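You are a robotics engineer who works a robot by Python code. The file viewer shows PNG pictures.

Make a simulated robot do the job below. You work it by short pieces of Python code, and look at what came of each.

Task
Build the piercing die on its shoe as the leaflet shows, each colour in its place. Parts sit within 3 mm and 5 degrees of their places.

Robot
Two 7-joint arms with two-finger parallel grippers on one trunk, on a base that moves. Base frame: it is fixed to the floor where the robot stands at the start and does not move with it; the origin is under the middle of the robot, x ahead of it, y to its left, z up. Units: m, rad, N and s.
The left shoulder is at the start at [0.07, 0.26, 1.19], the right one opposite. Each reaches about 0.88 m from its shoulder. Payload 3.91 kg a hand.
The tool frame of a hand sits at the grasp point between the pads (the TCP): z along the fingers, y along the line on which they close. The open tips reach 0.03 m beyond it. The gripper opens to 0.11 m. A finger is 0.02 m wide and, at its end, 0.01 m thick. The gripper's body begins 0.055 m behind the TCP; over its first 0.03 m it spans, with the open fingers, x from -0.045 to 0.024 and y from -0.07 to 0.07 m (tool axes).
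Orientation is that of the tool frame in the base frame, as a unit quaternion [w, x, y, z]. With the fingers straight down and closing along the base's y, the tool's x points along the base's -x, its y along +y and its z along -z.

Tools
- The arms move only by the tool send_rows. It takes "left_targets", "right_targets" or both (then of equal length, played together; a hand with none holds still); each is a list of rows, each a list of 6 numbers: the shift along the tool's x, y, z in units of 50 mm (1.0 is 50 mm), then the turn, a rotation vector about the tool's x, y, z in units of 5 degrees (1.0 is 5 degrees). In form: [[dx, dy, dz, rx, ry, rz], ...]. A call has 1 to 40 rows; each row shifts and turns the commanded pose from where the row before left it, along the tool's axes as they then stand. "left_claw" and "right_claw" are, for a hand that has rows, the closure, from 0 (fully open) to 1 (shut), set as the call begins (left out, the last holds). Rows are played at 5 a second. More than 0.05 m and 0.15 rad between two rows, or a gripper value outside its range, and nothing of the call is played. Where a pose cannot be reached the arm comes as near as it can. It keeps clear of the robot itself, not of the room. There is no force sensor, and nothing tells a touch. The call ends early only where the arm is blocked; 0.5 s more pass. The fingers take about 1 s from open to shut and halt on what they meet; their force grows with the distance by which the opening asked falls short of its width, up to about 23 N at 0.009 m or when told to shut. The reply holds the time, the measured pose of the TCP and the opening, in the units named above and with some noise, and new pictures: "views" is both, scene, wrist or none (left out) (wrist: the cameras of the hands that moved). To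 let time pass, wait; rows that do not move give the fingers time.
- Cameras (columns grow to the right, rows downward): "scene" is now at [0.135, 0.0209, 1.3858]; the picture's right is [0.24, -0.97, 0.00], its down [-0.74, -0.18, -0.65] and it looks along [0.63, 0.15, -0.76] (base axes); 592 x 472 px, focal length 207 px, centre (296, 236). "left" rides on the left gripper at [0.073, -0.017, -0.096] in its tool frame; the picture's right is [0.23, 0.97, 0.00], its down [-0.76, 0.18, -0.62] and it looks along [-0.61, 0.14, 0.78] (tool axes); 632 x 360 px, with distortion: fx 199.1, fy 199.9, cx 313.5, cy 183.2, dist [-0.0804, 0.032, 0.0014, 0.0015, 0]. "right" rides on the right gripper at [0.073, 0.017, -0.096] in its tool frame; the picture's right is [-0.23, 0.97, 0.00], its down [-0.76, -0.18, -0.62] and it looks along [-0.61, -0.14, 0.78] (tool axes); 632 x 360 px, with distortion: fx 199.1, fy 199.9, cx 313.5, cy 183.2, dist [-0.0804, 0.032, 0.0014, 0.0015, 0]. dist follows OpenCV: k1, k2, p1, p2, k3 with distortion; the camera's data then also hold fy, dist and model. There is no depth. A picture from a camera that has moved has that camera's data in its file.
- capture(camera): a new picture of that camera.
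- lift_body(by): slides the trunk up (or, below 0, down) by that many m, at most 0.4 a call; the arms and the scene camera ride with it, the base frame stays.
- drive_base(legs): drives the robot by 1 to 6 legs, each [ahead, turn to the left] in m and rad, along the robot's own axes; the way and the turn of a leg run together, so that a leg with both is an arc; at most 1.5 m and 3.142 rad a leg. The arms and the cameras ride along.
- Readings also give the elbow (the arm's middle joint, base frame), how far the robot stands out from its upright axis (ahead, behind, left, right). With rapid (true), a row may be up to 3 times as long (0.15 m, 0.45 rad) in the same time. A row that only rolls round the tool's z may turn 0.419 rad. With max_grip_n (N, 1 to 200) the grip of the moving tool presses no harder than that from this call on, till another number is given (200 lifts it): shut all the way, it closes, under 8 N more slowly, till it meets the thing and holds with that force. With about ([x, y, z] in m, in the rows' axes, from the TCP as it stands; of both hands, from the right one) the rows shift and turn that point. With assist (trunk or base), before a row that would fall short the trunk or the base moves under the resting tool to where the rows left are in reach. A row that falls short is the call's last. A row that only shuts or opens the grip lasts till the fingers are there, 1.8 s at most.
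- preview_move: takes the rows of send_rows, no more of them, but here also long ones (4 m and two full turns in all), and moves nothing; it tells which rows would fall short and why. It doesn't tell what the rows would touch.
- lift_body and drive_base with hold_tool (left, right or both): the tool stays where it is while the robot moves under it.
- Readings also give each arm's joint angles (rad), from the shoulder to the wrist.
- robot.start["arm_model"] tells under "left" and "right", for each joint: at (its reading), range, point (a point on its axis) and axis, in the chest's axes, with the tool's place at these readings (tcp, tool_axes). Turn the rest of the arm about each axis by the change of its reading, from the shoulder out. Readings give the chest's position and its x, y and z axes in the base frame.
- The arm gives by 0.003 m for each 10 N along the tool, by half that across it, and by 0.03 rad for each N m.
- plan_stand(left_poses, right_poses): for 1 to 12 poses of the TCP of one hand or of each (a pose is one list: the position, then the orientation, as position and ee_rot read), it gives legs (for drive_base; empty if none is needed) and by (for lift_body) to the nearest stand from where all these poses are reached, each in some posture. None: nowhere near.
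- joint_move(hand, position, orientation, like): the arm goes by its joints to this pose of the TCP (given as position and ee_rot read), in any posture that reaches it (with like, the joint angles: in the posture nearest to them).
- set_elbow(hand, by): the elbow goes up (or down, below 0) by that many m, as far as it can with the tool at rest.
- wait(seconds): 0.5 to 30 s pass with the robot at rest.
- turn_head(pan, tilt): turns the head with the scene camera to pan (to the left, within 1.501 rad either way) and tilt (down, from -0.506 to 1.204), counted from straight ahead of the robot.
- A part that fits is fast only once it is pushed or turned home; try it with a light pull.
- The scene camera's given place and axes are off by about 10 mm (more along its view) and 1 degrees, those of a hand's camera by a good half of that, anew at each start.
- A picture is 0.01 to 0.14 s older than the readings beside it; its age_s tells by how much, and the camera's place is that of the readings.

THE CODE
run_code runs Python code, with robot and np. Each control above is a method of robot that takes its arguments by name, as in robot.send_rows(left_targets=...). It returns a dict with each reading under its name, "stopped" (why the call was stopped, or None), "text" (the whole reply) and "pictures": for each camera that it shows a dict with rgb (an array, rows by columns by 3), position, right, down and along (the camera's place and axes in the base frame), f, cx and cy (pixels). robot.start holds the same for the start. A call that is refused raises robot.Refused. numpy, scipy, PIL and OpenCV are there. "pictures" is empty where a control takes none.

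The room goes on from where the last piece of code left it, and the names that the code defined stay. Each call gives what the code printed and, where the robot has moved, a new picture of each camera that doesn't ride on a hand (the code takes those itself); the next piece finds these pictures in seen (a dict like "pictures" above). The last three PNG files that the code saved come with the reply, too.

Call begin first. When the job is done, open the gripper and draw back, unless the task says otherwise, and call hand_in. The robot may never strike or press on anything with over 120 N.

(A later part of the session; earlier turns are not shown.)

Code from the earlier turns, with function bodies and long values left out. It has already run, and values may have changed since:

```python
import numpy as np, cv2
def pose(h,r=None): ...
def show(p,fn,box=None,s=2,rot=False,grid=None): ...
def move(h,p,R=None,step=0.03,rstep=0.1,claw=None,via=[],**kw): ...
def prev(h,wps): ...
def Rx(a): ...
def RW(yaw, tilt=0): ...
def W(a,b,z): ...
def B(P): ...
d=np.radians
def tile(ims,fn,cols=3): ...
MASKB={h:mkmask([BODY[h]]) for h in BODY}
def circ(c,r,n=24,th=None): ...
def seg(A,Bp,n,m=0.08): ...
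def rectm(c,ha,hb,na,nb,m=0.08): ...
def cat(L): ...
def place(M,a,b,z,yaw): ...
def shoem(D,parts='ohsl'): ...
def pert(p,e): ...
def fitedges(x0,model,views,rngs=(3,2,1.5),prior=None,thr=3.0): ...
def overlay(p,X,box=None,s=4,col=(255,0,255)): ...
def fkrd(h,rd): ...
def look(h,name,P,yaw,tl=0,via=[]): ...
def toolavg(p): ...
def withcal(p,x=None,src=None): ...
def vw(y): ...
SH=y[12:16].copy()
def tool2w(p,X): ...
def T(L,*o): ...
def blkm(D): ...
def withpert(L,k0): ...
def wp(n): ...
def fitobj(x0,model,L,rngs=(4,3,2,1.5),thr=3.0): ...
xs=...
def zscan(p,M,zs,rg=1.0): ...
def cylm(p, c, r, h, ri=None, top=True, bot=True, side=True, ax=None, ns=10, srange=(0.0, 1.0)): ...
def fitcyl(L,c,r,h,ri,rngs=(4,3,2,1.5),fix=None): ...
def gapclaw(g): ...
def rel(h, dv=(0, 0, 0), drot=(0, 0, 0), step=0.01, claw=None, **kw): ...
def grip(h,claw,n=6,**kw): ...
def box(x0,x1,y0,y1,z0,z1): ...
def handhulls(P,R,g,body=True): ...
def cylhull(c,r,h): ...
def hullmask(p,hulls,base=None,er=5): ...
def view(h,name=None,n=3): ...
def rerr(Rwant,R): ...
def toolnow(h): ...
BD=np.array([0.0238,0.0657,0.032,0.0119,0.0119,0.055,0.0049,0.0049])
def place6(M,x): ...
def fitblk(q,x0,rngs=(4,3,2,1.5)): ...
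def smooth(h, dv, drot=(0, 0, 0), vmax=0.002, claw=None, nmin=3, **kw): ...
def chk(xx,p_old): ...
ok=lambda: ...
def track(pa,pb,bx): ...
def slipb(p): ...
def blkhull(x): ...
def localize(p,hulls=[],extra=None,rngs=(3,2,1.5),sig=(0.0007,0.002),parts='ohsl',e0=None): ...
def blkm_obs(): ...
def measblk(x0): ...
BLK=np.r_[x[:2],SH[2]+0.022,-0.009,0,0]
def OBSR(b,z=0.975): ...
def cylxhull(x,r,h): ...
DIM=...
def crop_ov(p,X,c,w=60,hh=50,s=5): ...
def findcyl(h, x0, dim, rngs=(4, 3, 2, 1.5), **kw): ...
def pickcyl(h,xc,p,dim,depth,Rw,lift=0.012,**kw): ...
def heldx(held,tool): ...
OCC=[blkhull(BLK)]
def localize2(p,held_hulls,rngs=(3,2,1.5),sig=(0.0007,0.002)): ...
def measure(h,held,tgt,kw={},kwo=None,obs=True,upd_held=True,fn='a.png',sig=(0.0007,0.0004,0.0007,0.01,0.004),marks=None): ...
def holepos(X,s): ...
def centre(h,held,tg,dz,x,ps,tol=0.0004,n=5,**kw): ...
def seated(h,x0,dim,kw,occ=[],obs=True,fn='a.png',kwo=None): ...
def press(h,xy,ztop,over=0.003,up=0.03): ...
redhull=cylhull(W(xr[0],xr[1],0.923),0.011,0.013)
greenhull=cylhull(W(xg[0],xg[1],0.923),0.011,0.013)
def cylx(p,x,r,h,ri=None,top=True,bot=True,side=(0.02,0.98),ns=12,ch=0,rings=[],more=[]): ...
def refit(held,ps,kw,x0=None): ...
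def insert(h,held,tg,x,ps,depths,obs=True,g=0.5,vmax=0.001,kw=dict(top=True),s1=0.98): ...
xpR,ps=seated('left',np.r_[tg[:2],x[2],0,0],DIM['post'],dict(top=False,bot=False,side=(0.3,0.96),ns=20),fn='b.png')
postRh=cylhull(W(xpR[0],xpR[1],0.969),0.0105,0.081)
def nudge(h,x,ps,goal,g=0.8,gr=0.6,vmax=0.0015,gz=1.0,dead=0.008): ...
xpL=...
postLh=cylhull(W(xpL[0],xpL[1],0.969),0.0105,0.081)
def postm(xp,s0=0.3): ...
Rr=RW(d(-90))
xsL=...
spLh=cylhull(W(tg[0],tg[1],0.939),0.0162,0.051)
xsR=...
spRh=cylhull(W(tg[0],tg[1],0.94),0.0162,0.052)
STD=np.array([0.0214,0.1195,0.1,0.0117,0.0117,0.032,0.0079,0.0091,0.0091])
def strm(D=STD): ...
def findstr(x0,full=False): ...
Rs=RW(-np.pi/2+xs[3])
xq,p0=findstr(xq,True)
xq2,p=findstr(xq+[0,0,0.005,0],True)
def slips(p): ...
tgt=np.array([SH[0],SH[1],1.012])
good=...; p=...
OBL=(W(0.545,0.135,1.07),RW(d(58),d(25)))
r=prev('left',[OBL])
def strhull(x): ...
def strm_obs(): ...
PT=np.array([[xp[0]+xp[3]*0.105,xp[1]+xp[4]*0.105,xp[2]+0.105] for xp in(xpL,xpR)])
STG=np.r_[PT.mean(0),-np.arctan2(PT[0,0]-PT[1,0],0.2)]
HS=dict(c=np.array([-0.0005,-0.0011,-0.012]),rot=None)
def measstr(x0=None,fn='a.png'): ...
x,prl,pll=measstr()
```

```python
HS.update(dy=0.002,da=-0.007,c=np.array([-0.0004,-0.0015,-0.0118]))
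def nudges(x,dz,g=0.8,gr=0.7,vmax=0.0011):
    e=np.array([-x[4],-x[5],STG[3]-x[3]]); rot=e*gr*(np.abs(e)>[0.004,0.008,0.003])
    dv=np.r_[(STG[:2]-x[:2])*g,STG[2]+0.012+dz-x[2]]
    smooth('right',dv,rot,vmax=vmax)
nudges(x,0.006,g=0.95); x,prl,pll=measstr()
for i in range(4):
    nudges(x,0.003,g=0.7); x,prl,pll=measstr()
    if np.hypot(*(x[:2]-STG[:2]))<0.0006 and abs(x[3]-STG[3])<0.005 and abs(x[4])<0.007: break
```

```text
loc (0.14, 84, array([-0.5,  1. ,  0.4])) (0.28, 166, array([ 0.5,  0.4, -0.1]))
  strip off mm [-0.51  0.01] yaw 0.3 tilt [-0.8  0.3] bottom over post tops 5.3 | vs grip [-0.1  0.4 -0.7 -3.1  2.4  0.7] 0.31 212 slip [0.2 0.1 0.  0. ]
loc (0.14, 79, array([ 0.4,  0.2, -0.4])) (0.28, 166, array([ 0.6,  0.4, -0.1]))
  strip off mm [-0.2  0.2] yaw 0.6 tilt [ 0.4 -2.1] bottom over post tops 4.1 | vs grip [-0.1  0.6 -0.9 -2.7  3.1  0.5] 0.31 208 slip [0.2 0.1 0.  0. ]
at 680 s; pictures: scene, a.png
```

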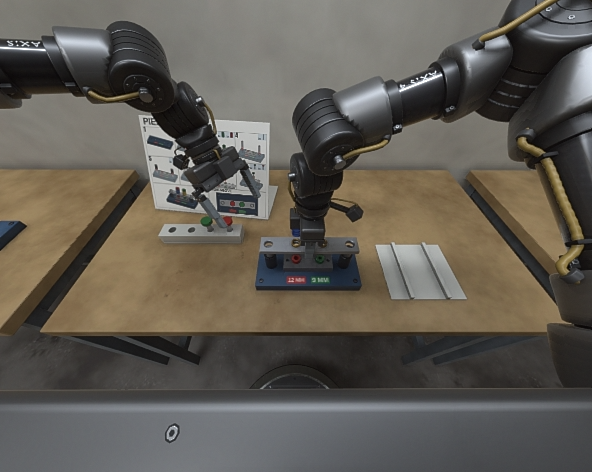

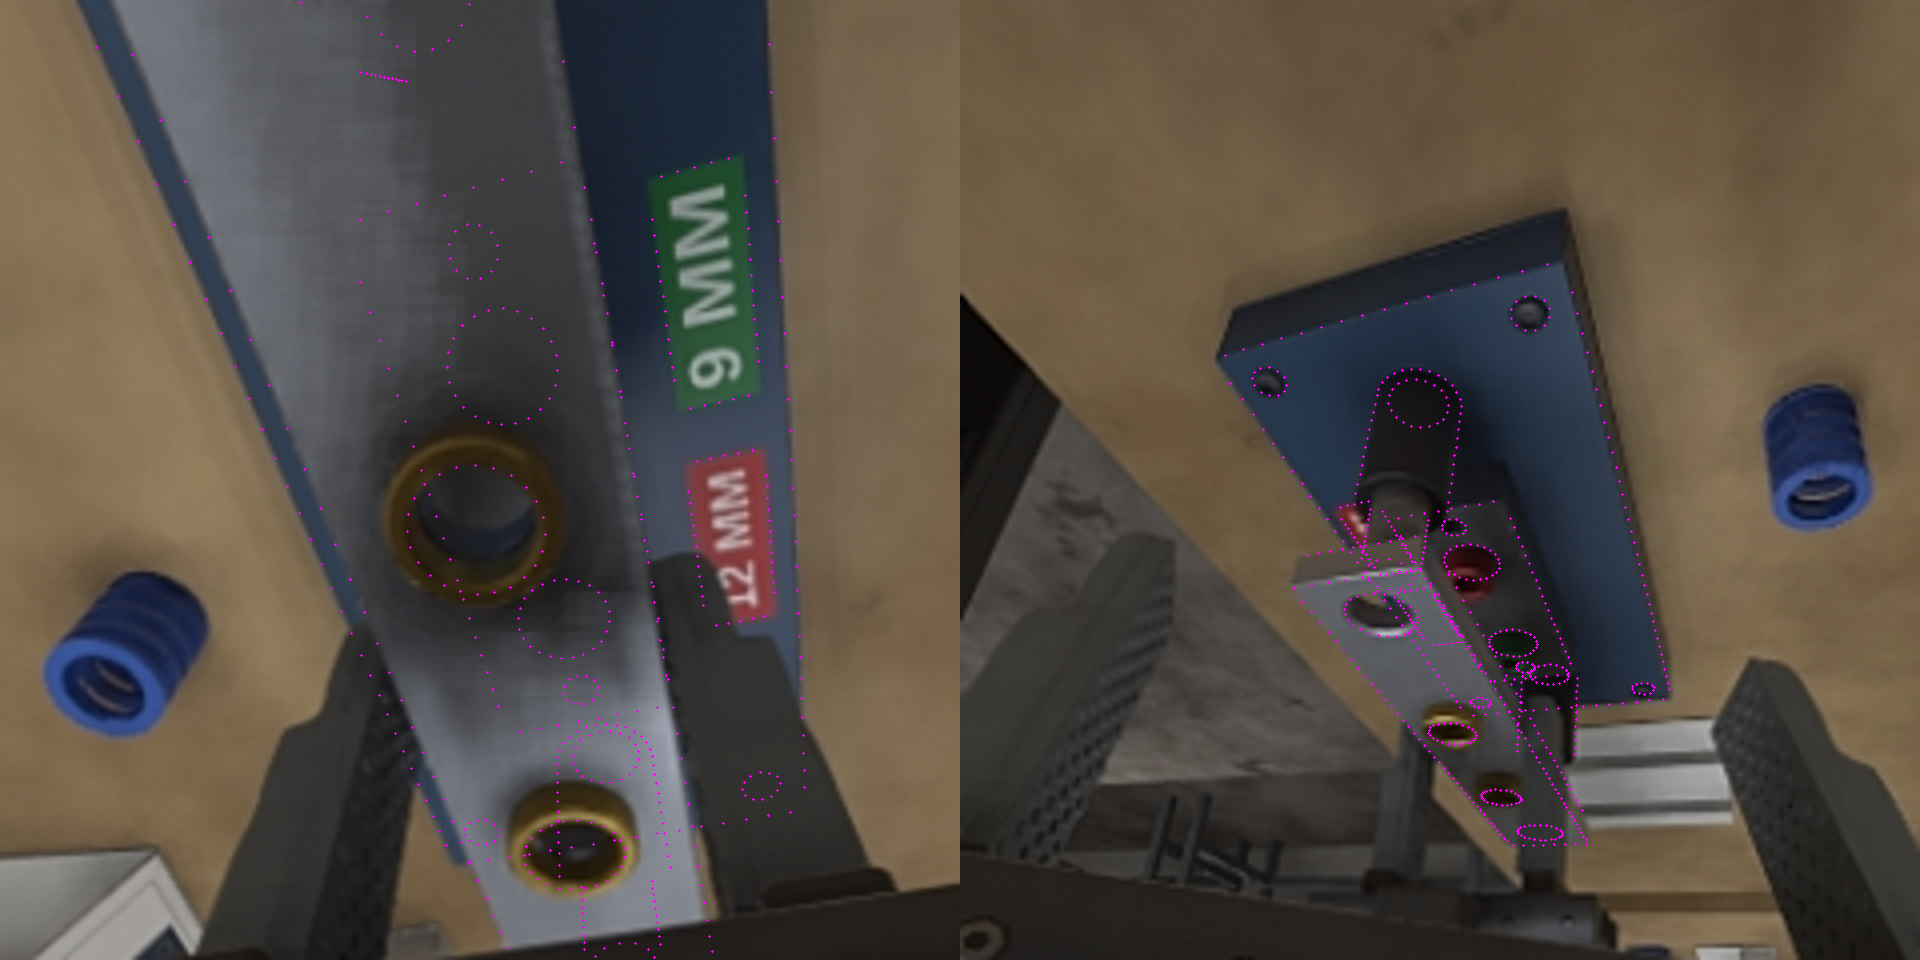

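```python
for dz in (-0.002,-0.007,-0.014,-0.021,-0.027):
    nudges(x,dz,g=0.5,gr=0.4,vmax=0.0009); x,prl,pll=measstr()
    if np.abs(slips(prl)[2:]).max()>1.0 or abs(x[4])>0.015 or x[2]-0.012-STG[2]-dz>0.003: print('CHECK'); break
```

```text
loc (0.14, 89, array([0.2, 0.2, 0.2])) (0.29, 153, array([ 0.4,  0.3, -0.1]))
  strip off mm [-0.45  0.73] yaw 0.1 tilt [-1.1 -1.6] bottom over post tops -2.8 | vs grip [-0.1  0.4 -0.8 -4.   3.1  0.4] 0.31 212 slip [9. 9. 0. 0.]
loc (0.14, 87, array([0.5, 0.7, 0.3])) (0.3, 149, array([ 0.4,  0.4, -0.2]))
  strip off mm [-0.15  0.62] yaw -0.4 tilt [-0.4 -1.9] bottom over post tops -6.6 | vs grip [-0.1  0.6 -1.  -4.5  4.1  0.4] 0.32 218 slip [-2.7 -1.   0.   0. ]
loc (0.14, 86, array([0.6, 0.9, 0.4])) (0.29, 143, array([ 0.5,  0.4, -0.1]))
  strip off mm [-0.32  0.53] yaw -0.9 tilt [ 0.5 -3.7] bottom over post tops -14.0 | vs grip [ 0.   0.7 -1.1 -5.4  4.1  0.1] 0.28 218 slip [ 0.4  0.3  0.  -0. ]
loc (0.13, 86, array([ 0.5, -0.1,  0.5])) (0.28, 141, array([ 0.8,  0.5, -0. ]))
  strip off mm [0.77 0.51] yaw -0.1 tilt [ 0.9 -1.4] bottom over post tops -22.1 | vs grip [ 0.1  0.6 -1.  -4.5  5.4  0.2] 0.28 205 slip [ 0.4  0.3  0.  -0. ]
loc (0.16, 86, array([0.2, 0.1, 0.5])) (0.28, 136, array([ 0.7,  0.4, -0. ]))
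  strip off mm [0.01 0.3 ] yaw -0.5 tilt [-1.9 -0.9] bottom over post tops -25.9 | vs grip [-0.   0.5 -0.8 -4.6  1.8  0.3] 0.29 215 slip [ 0.5  0.4  0.  -0. ]
at 697 s; pictures: scene, a.png
```

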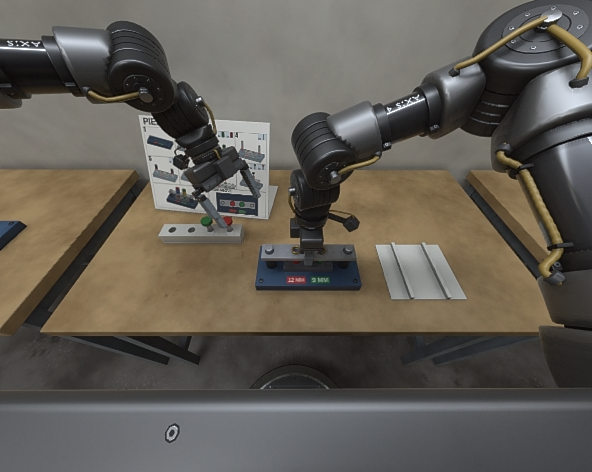

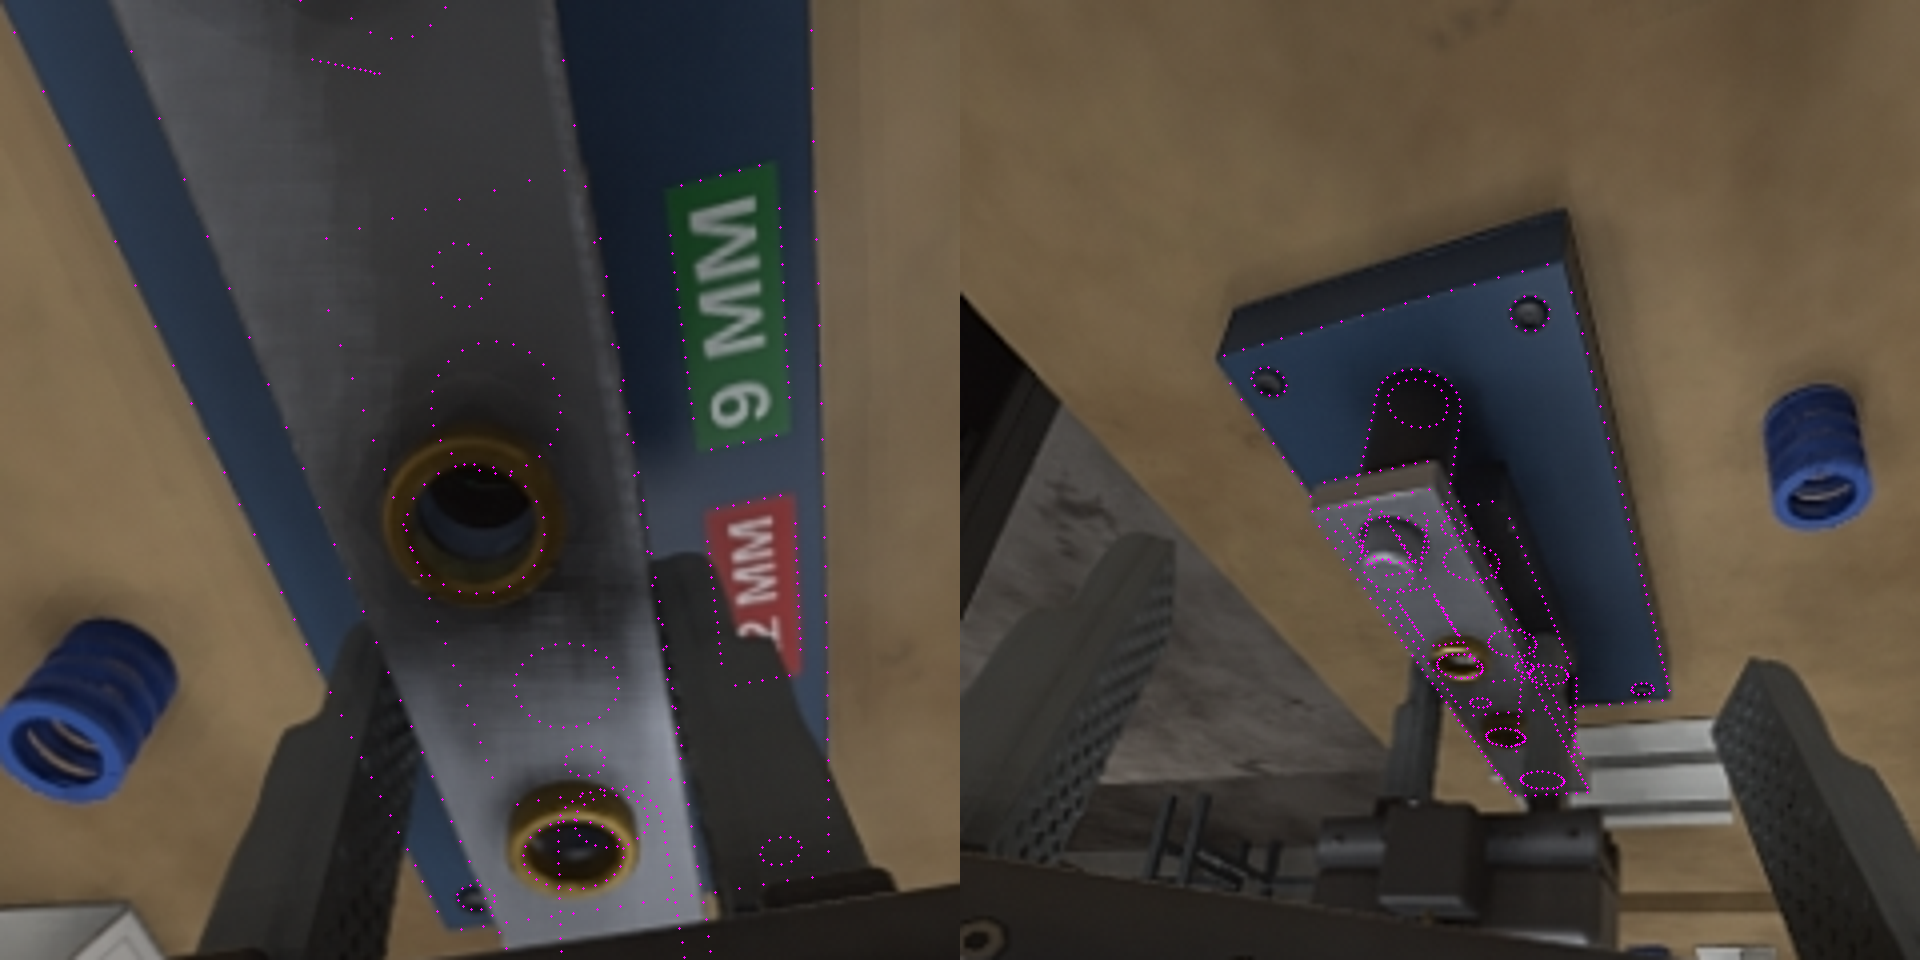

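```python
smooth('right',(0,0,-0.003),vmax=0.0008)
grip('right',gapclaw(0.066),6)
rel('right',(0,0,0.06),step=0.01)
x0=np.r_[STG[:2],0.9524,STG[3],0,0]; hl=strhull(x0)
pr=localize2(view('right'),hl); pl=localize2(view('left'),hl)
STR,rms,n=fitedges(x0,lambda x:[place6(strm(),x),place6(strm_obs(),x)],lambda x:[pr,pl],rngs=(3,2,1.5),prior=lambda x:x[4:]/np.array([0.02,0.004]))
print(STR,rms,n,'bottom over shoe',STR[2]-0.012-SH[2],pr['loc'],pl['loc'])
tile([overlay(q,place6(m,STR)[0],bx,4) for q,m,bx in ((pr,strm(),(180,0,420,240)),(pl,strm_obs(),(190,0,430,240)))],'a.png',2)
```

```text
gap 0.0658
[ 0.481  -0.0366  0.9522 -0.005   0.0043  0.0007] 0.26816629095670946 347 bottom over shoe 0.05164362337100725 (0.15, 128, array([0.1, 0.2, 0.5])) (0.28, 138, array([ 0.3,  0.9, -0.4]))
at 703 s; pictures: scene, a.png
```

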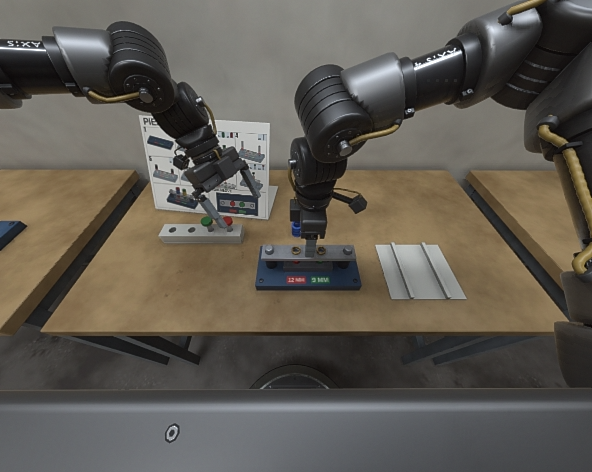

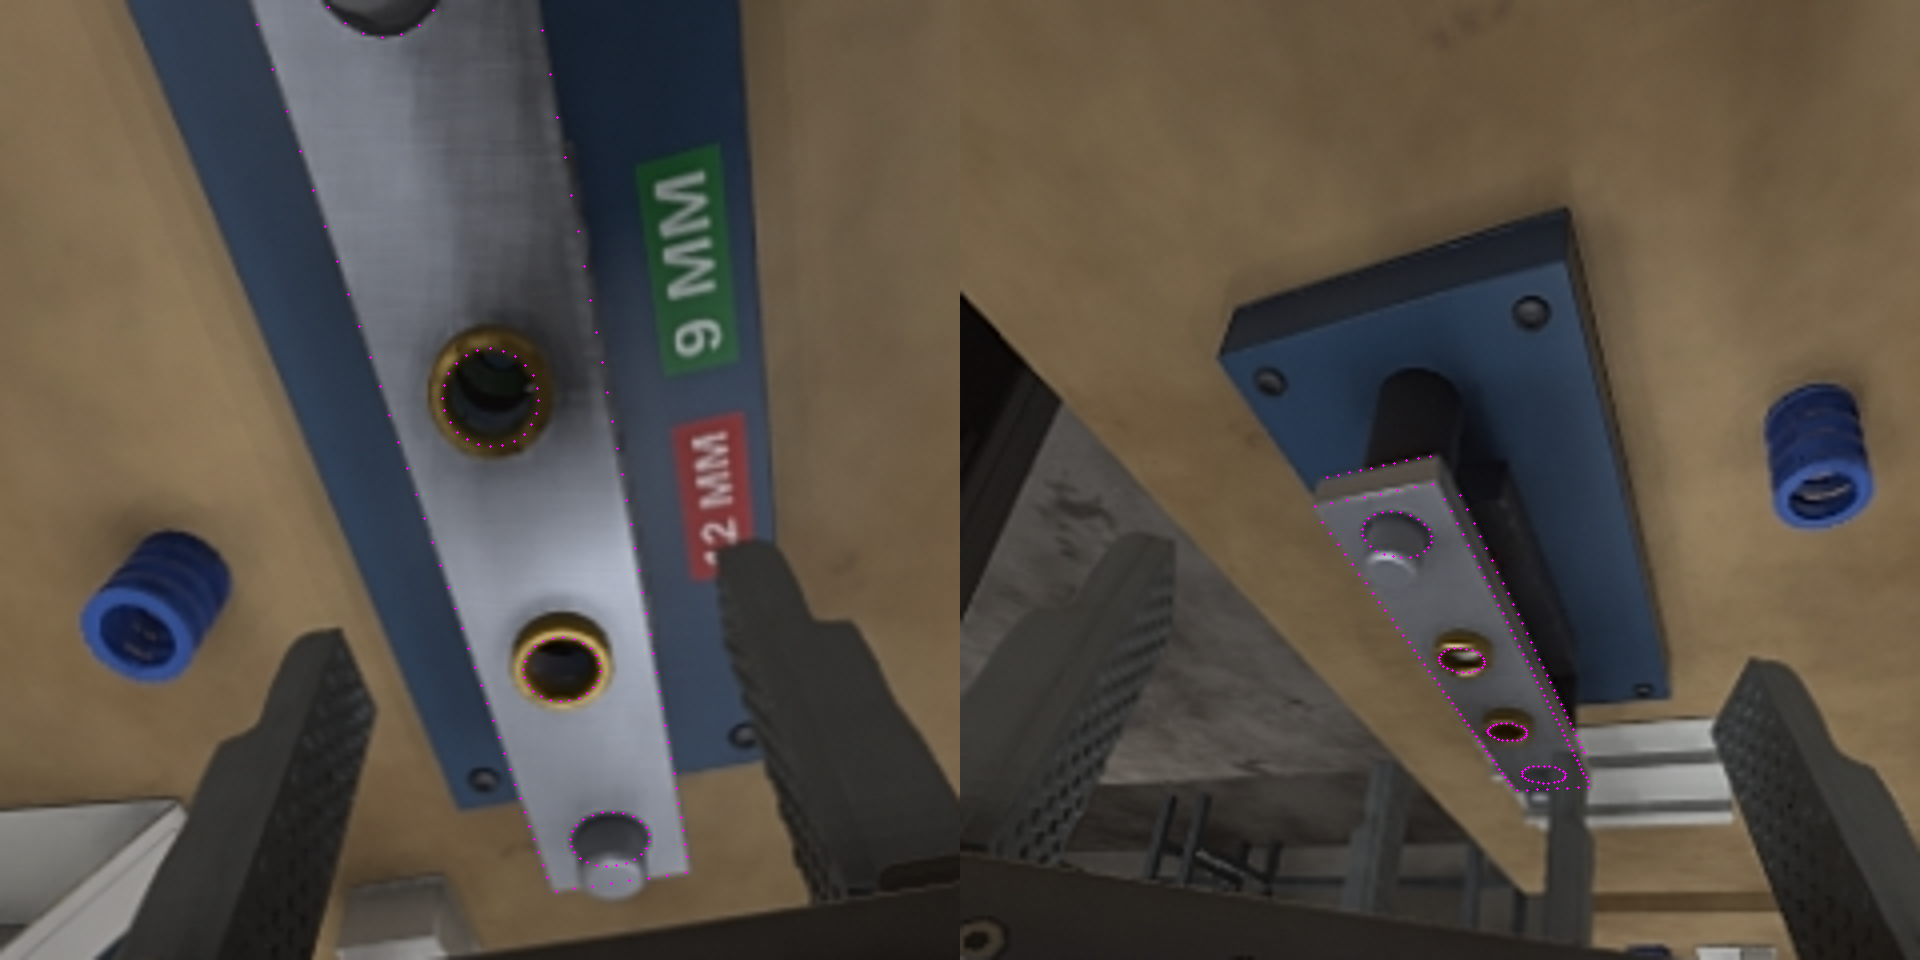

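```python
STR[4:]=0; STR[2]=0.9524
sh=strhull(STR); OCC+=sh
ptL=cylhull(W(*PT[0]),0.0105,0.017); ptR=cylhull(W(*PT[1]),0.0105,0.017)
bushh=[cylhull(W(*holepos(STR,s))+[0,0,0.008],0.0122,0.008) for s in(0.032,-0.032)]
def strtop(): return place6(cat([rectm((0,0,0),STD[0],STD[1],8,40,0.03),circ((0,0.1,0),0.0117),circ((0,-0.1,0),0.0117)]),STR)
def bushm(s): return place6(circ((0,s,0.0079),0.0091),STR)
def ptm(k): return circ(W(*PT[k]),0.0079,14)
EXTRA=[(strtop(),[ptL,ptR]+bushh),(cat([bushm(0.032),bushm(-0.032)]),[ptL,ptR]),(cat([ptm(0),ptm(1)]),[]),(lambda p:cylx(p,xsL,0.0158,0.0502,top=False),sh)]
move('left',W(0.54,0.19,1.07),OBL[1],step=0.02)
wr=[(W(0.49,-0.037,1.04),Rr),(W(0.6214,-0.0083,1.03),Rr),(W(0.6214,-0.0083,0.97),Rr)]
r=prev('right',wr+[(W(0.6214,-0.0083,0.908),Rr),(W(0.6214,-0.0083,0.98),Rr),(W(0.7388,-0.0969,0.97),Rr),(W(0.7388,-0.0969,0.908),Rr)])
move('right',*wr[-1],via=wr[:-1],step=0.02,claw=gapclaw(0.064))
xc,p,im=findcyl('right',np.array([0.6214,-0.0083,0.8586]),DIM['spring']); print(rerr(Rr,p['tool'][1]))
held=pickcyl('right',xc,p,DIM['spring'],0.024,Rr,lift=0.01)
```

```text
every row is in reach
part [ 0.6206 -0.0084] 0.21 74 tool [ 0.6219 -0.0089  0.9708] diff mm [-1.2695  0.5694]
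[ 0.0039 -0.0031 -0.0072]
part [ 0.6218 -0.0089] 0.23 72 tool [ 0.6216 -0.0088  0.9363] diff mm [ 0.2591 -0.1298]
part [ 0.6209 -0.0082] 0.2 70 tool [ 0.6225 -0.0082  0.9066] diff mm [-1.567  0.003]
part [ 0.6208 -0.0092] 0.2 72 tool [ 0.6217 -0.0087  0.9059] diff mm [-0.9452 -0.455 ]
tilt [-0.0035 -0.0023  0.0028]
gap 0.0418
gap 0.0351
part [ 0.6206 -0.0096] 0.19 39 tool [ 0.6209 -0.0092  0.9072] diff mm [-0.2982 -0.3537]
gap 0.0351 held [0.0005 0.0002 0.0486] [-0.0029  0.0025 -1.    ]
at 718 s; pictures: scene, a.png
```

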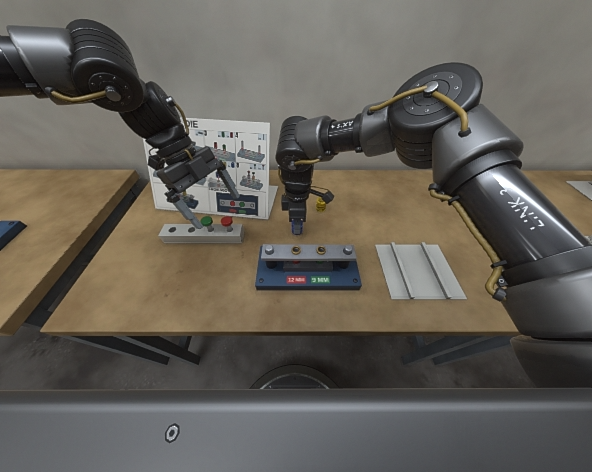

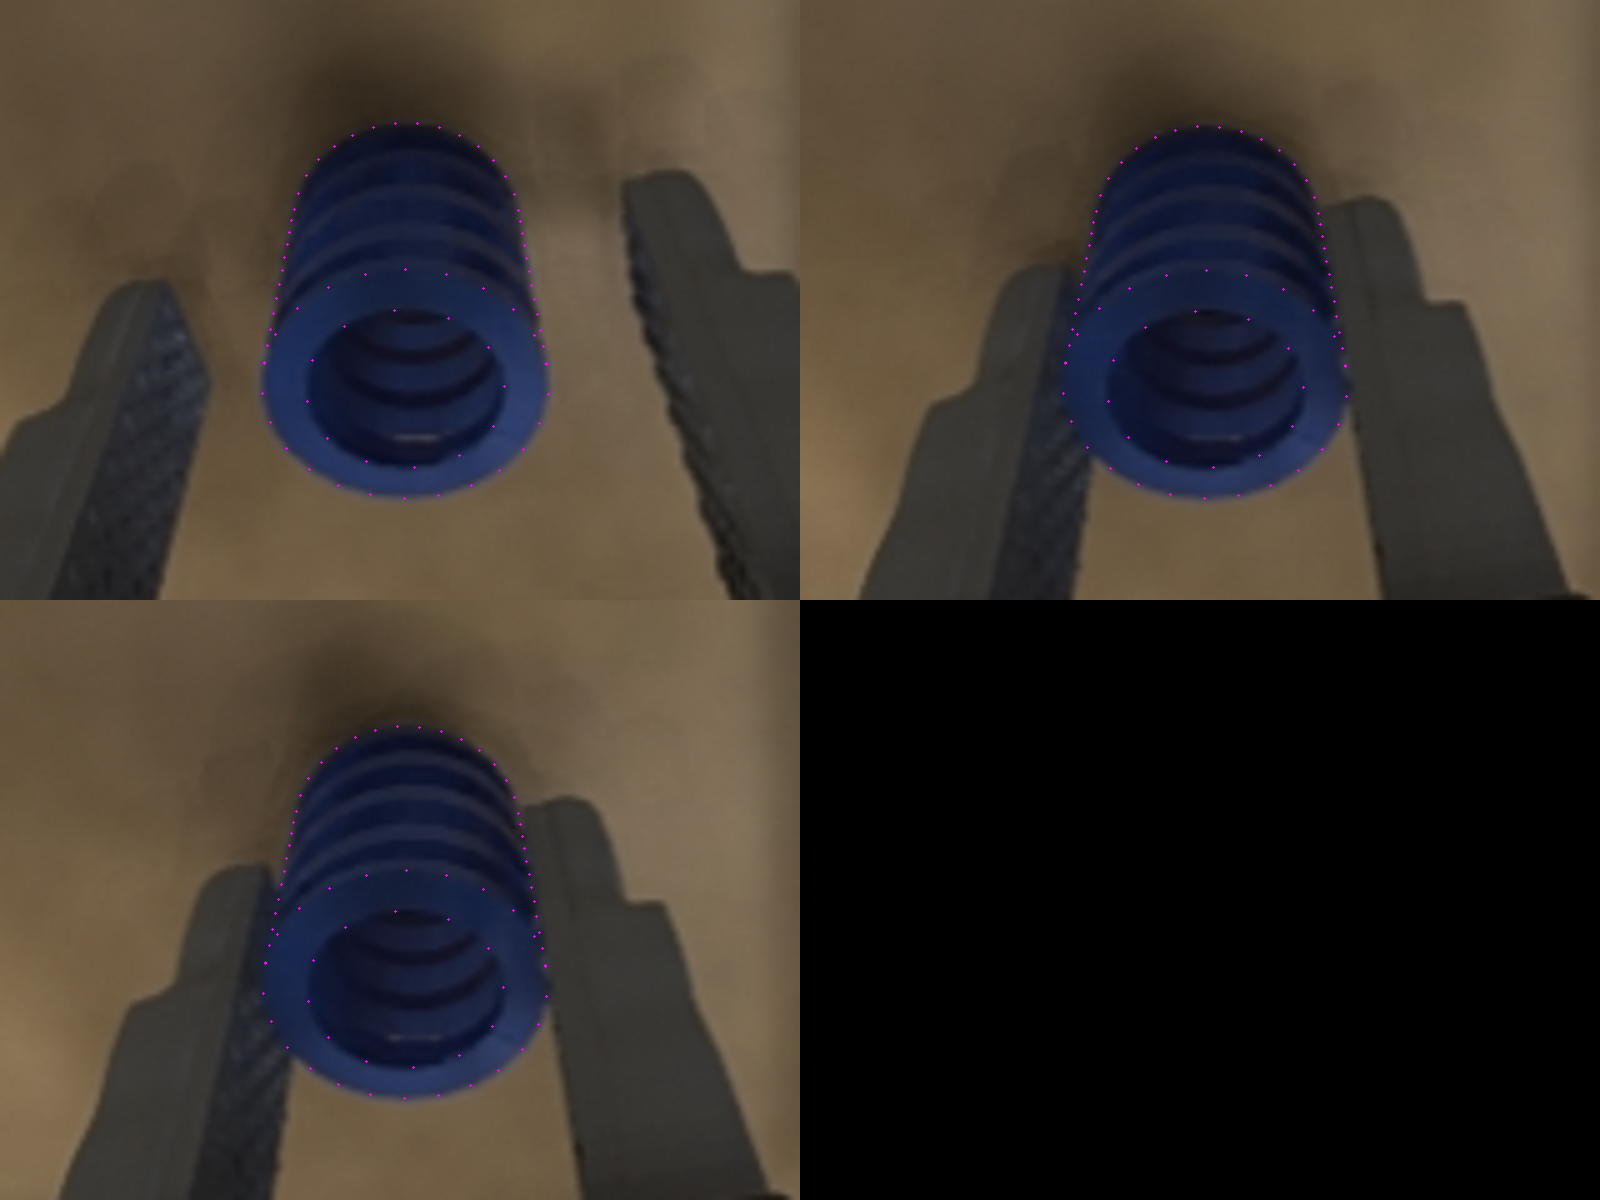

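```python
tg=holepos(STR,0.032)+[0,0,0.0079]; print(tg)
P=B(pose('right')[0])
wps=[(W(P[0],P[1],1.04),Rr),(W(tg[0],tg[1],1.04),Rr),(W(tg[0],tg[1],tg[2]+0.0486+0.014),Rr)]
move('right',*wps[-1],via=wps[:-1],step=0.01)
move('left',W(0.565,0.12,1.04),RW(d(54),d(27)),step=0.015)
x,x0,ps=measure('right',held,tg,sig=(0.001,0.0007,0.001,0.01,0.005),fn='b.png')
x,ps=centre('right',held,tg,0.003,x,ps,tol=0.0004,n=5)
```

```text
[ 0.4812 -0.0046  0.9603]
loc [(0.24, 167, array([ 0.6, -0. ,  0.1])), (0.3, 238, array([0.2, 0.8, 0.4]))]
  part off mm [-0.62 -0.23 14.2 ] slope [-1.8 -1.7] | by grip [-0.56 -0.45 13.96] [-1.4  5.9] rms 0.33 64 gap 0.0351
loc [(0.24, 172, array([1. , 0.2, 0.8])), (0.28, 203, array([-0. ,  1. ,  0.5]))]
  part off mm [ 0.53 -0.12  4.3 ] slope [-1.2  0.4] | by grip [ 0.58 -0.4   4.14] [-1.   7.6] rms 0.34 65 gap 0.0351
loc [(0.25, 173, array([ 0.3,  0.6, -0.4])), (0.29, 202, array([-0.1,  1. ,  0.4]))]
  part off mm [ 0.35 -1.24  3.2 ] slope [-1.9  0.2] | by grip [ 0.36 -1.32  2.86] [-1.3  6. ] rms 0.29 60 gap 0.0351
loc [(0.25, 171, array([ 0.2, -0.1,  0.2])), (0.28, 202, array([-0. ,  1. ,  0.4]))]
  part off mm [-0.31  0.14  3.03] slope [-1.  -1.2] | by grip [-0.25  0.1   2.51] [-0.8  6.6] rms 0.31 62 gap 0.0351
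at 734 s; pictures: scene, b.png, a.png
```

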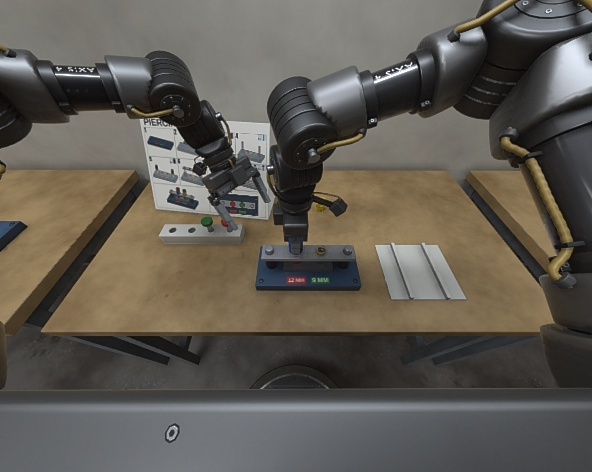

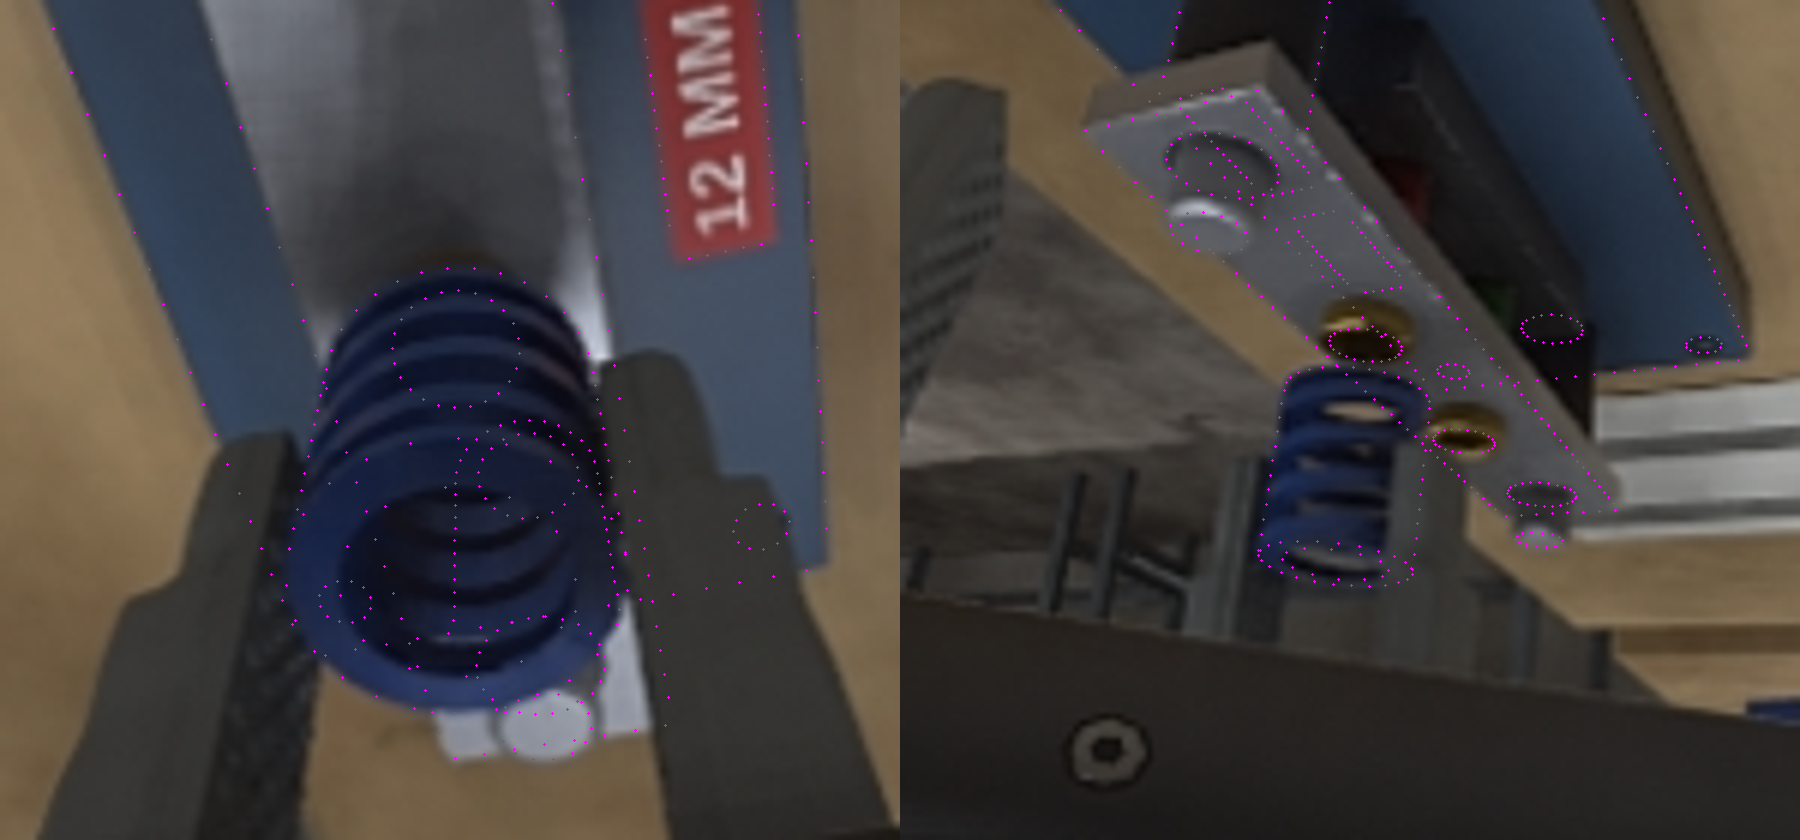

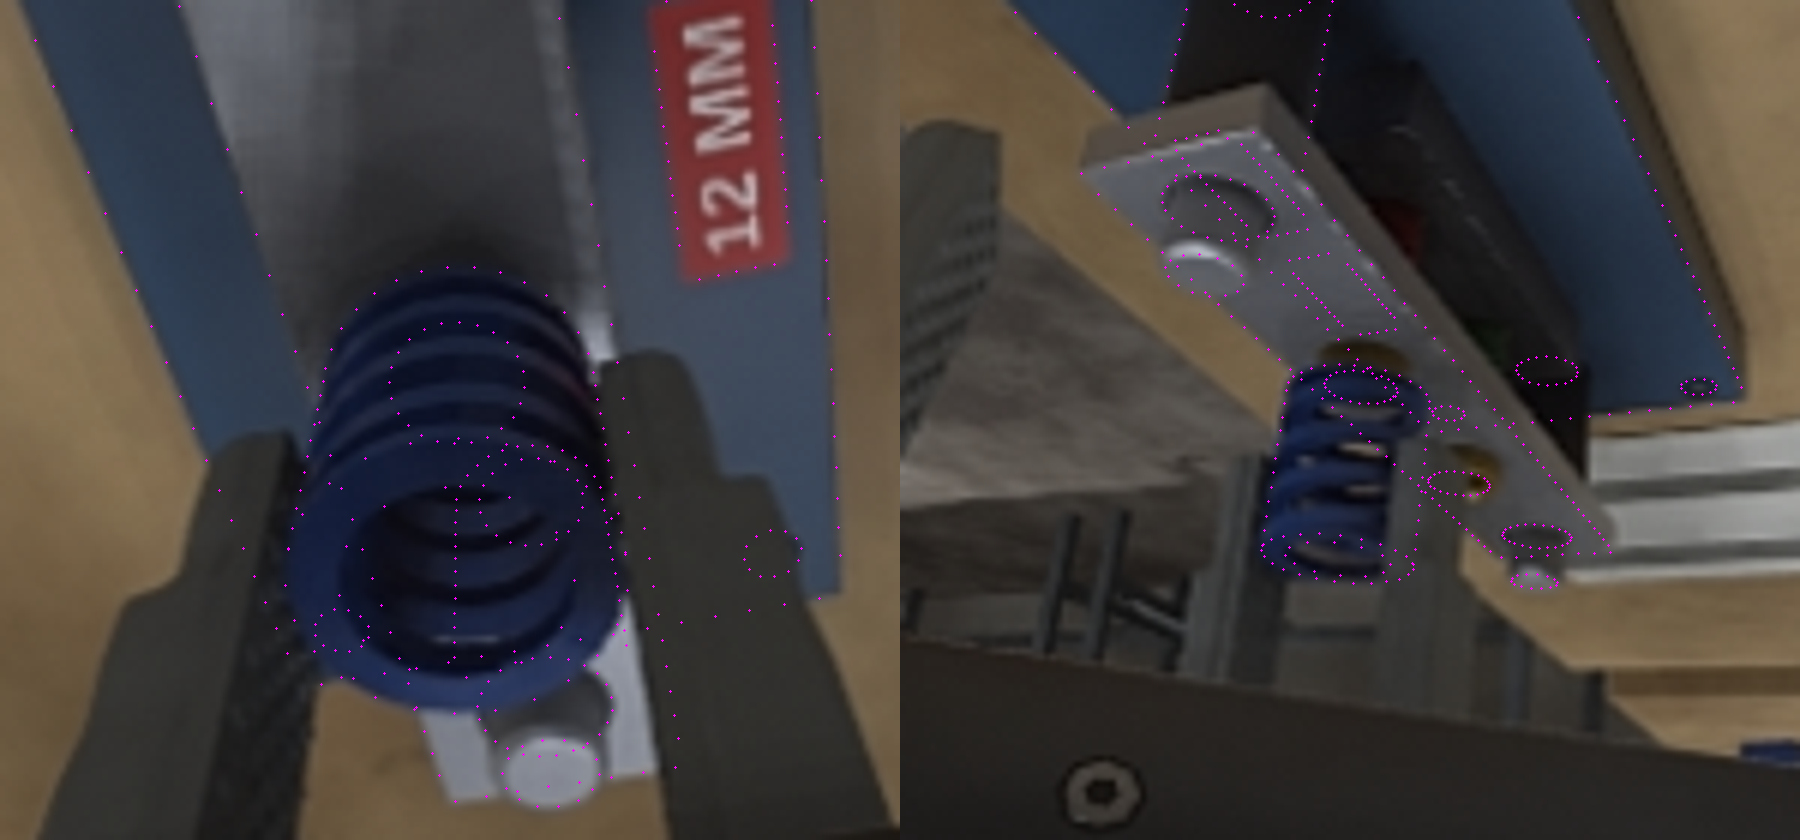

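```python
x,ps,okk=insert('right',held,tg,x,ps,[-0.001,-0.0045,-0.008],kw=dict(over=True),vmax=0.0008)
if x[2]-tg[2]<-0.0062:
    grip('right',gapclaw(0.064),5)
    rel('right',(0,0,0.045),step=0.008)
    xbl,ps=seated('right',np.r_[tg[:2],STR[2],0,0],DIM['spring'],dict(),fn='b.png')
```

```text
loc [(0.25, 171, array([0.1, 0.2, 0.1])), (0.28, 203, array([-0.1,  1. ,  0.5]))]
  part off mm [-0.06  1.33 -1.75] slope [-0.7 -9.8] | by grip [-0.08  0.29 -1.39] [-0.7  7.1] rms 0.34 66 gap 0.0351
loc [(0.25, 170, array([ 0.1, -0. ,  0.2])), (0.28, 203, array([-0.1,  1. ,  0.4]))]
  part off mm [-0.42 -0.17 -3.73] slope [-0.5 -4. ] | by grip [-0.39 -0.36 -4.11] [-0.1  6.4] rms 0.3 65 gap 0.0351
loc [(0.24, 171, array([0.5, 0.3, 0.2])), (0.28, 197, array([-0.1,  1. ,  0.4]))]
  part off mm [-0.56  0.05 -7.64] slope [-0.8  3.3] | by grip [-0.47 -0.06 -7.67] [-0.7  6. ] rms 0.28 65 gap 0.0351
gap 0.064
loc [(0.22, 215, array([-0. ,  0.4,  0.1])), (0.28, 217, array([0. , 0.9, 0.4]))]
seated [ 0.4807 -0.0043  0.9525  0.0004 -0.0025] off mm [-0.5  0.3  0.1  0.4 -2.5] 0.24 141
at 747 s; pictures: scene, a.png, b.png
```

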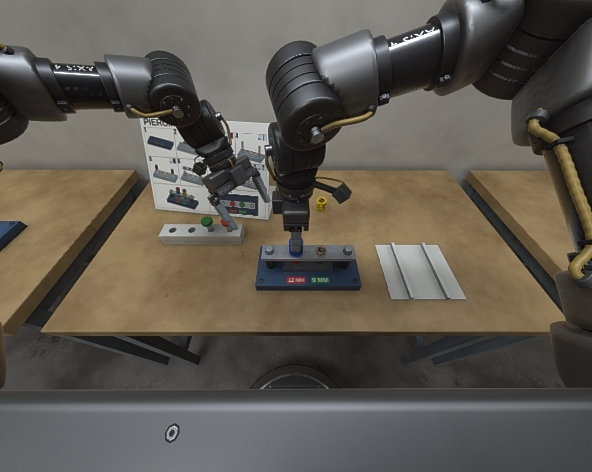

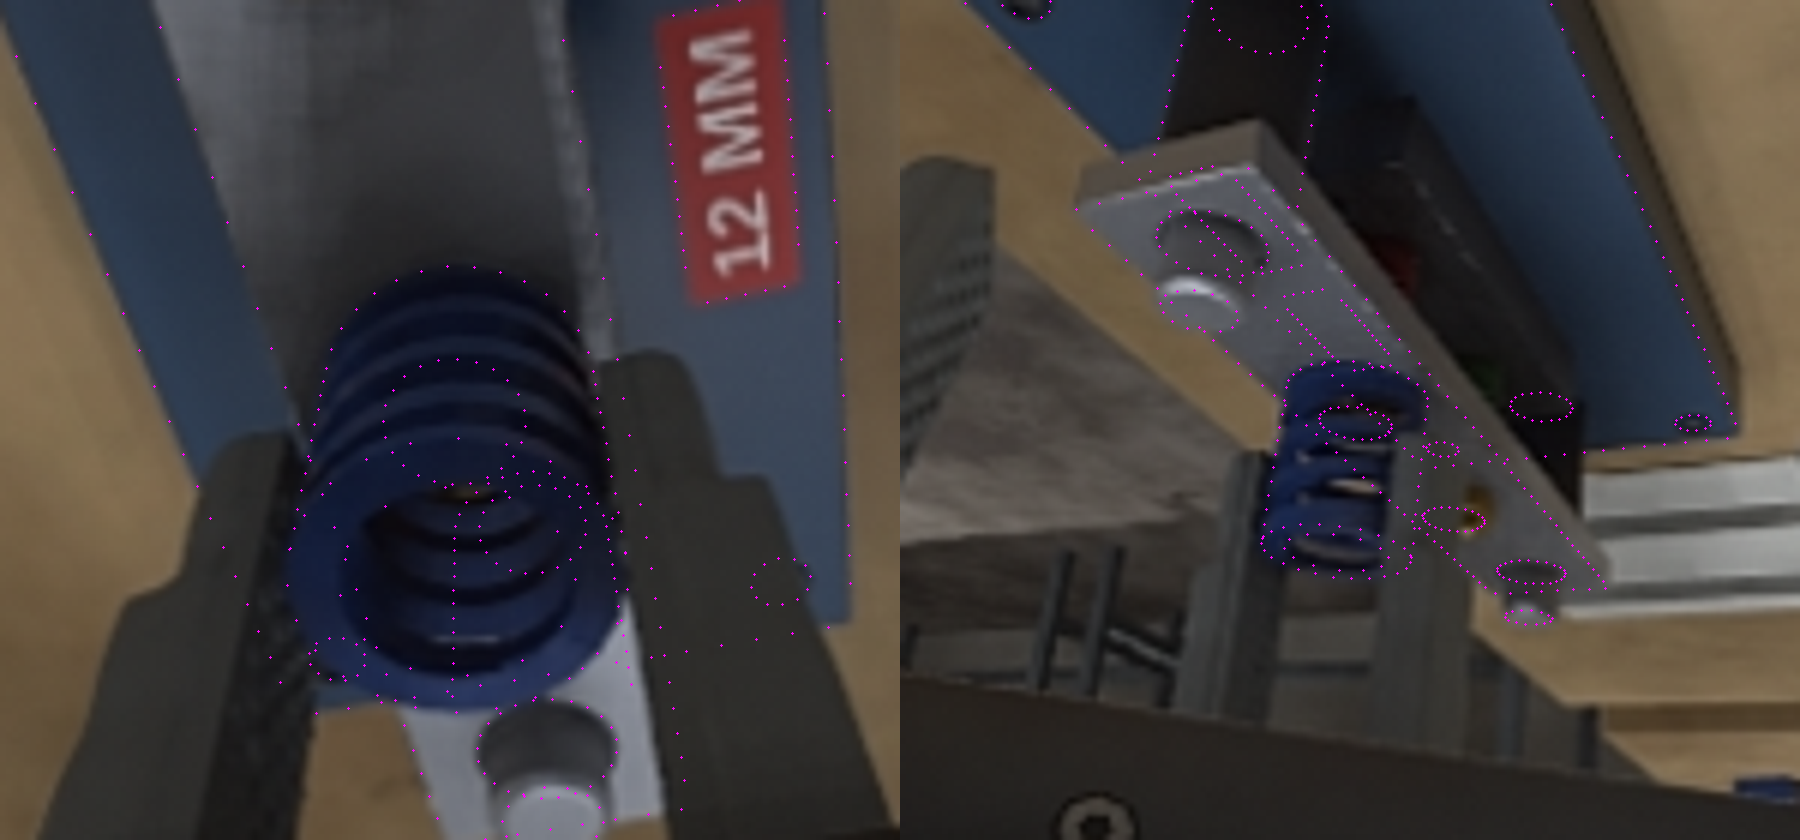

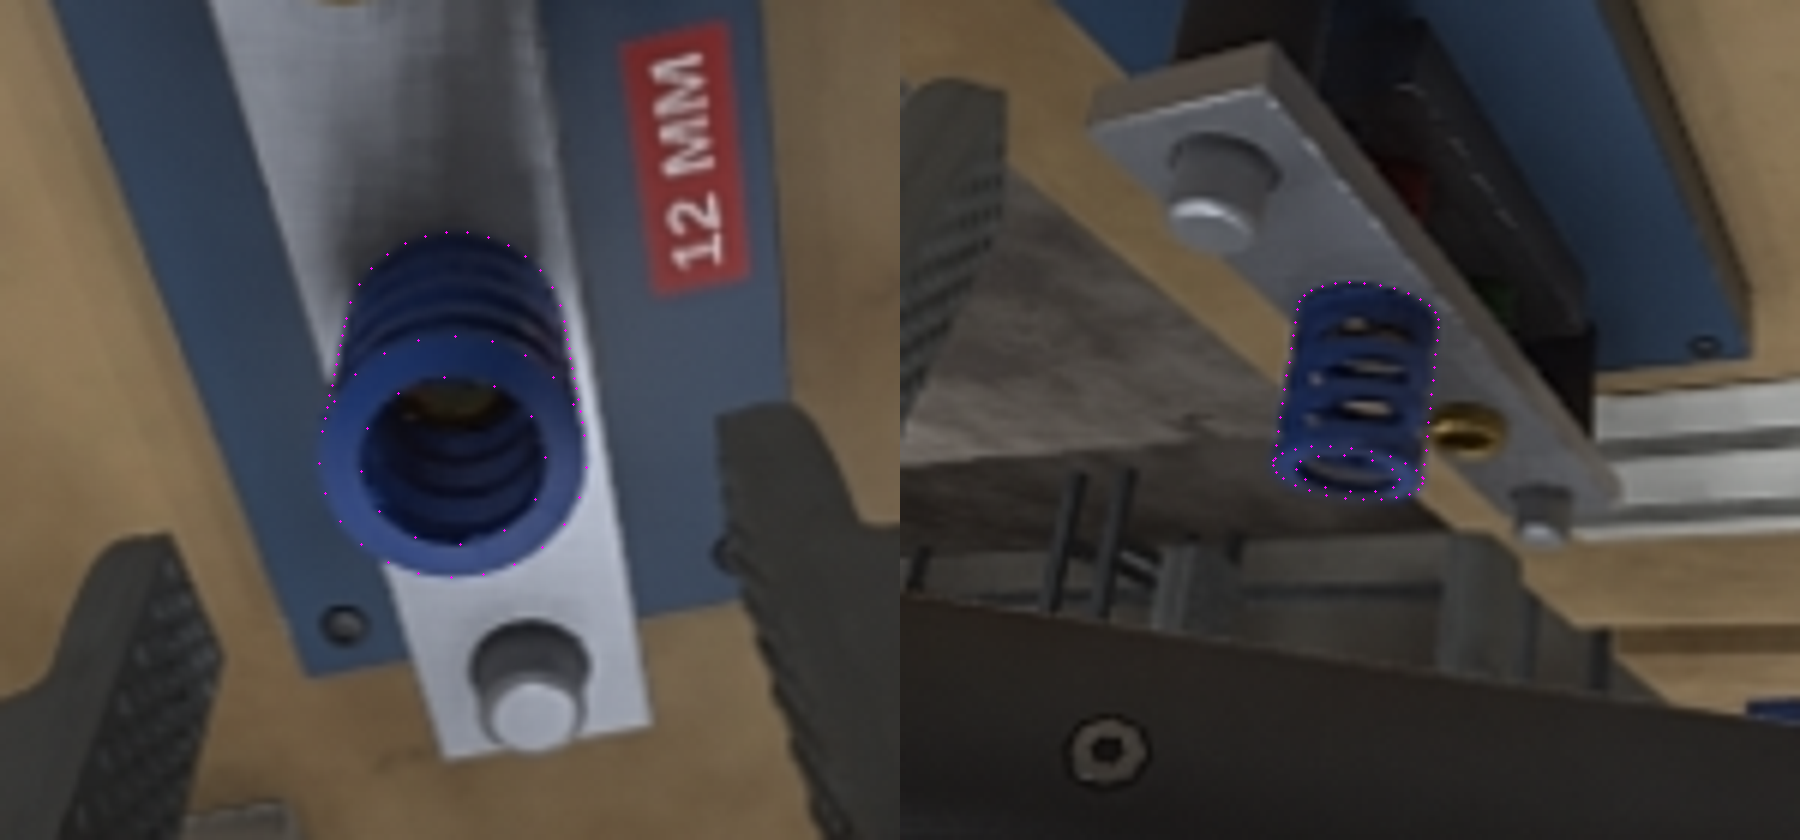

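```python
blueh=cylxhull(xbl,0.0182,0.042); OCC.append(blueh)
EXTRA=[(strtop(),[ptL,ptR,blueh]+bushh),(bushm(-0.032),[ptL,ptR,blueh]),(cat([ptm(0),ptm(1)]),[blueh]),(lambda p:cylx(p,xsL,0.0158,0.0502,top=False),sh),(lambda p:cylx(p,xbl,*DIM['spring']),[ptL])]
wr=[(W(0.485,-0.02,1.06),Rr),(W(0.52,-0.10,1.06),Rr),(W(0.70,-0.0969,1.0),Rr),(W(0.7388,-0.0969,0.965),Rr)]
r=prev('right',wr+[(W(0.7388,-0.0969,0.906),Rr)])
if 'every row' in r['text']:
    move('right',*wr[-1],via=wr[:-1],step=0.02,claw=gapclaw(0.064))
    xc,p,im=findcyl('right',np.array([0.7388,-0.0969,0.8586]),DIM['spring']); print(rerr(Rr,p['tool'][1]))
    held=pickcyl('right',xc,p,DIM['spring'],0.024,Rr,lift=0.01)
```

```text
every row is in reach
part [ 0.7384 -0.0977] 0.25 73 tool [ 0.7376 -0.0988  0.9658] diff mm [0.804  1.1081]
[0.0037 0.0046 0.0031]
part [ 0.738  -0.0981] 0.27 72 tool [ 0.7382 -0.0983  0.9378] diff mm [-0.2185  0.2312]
part [ 0.7378 -0.0968] 0.23 70 tool [ 0.7378 -0.0962  0.906 ] diff mm [ 0.0575 -0.6161]
tilt [-0.0056 -0.0024  0.0017]
gap 0.0421
gap 0.0353
part [ 0.7387 -0.0968] 0.27 40 tool [ 0.7391 -0.0964  0.9062] diff mm [-0.4133 -0.3919]
gap 0.0353 held [0.0006 0.0003 0.0476] [-0.0044  0.0035 -1.    ]
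at 762 s; pictures: scene, a.png
```

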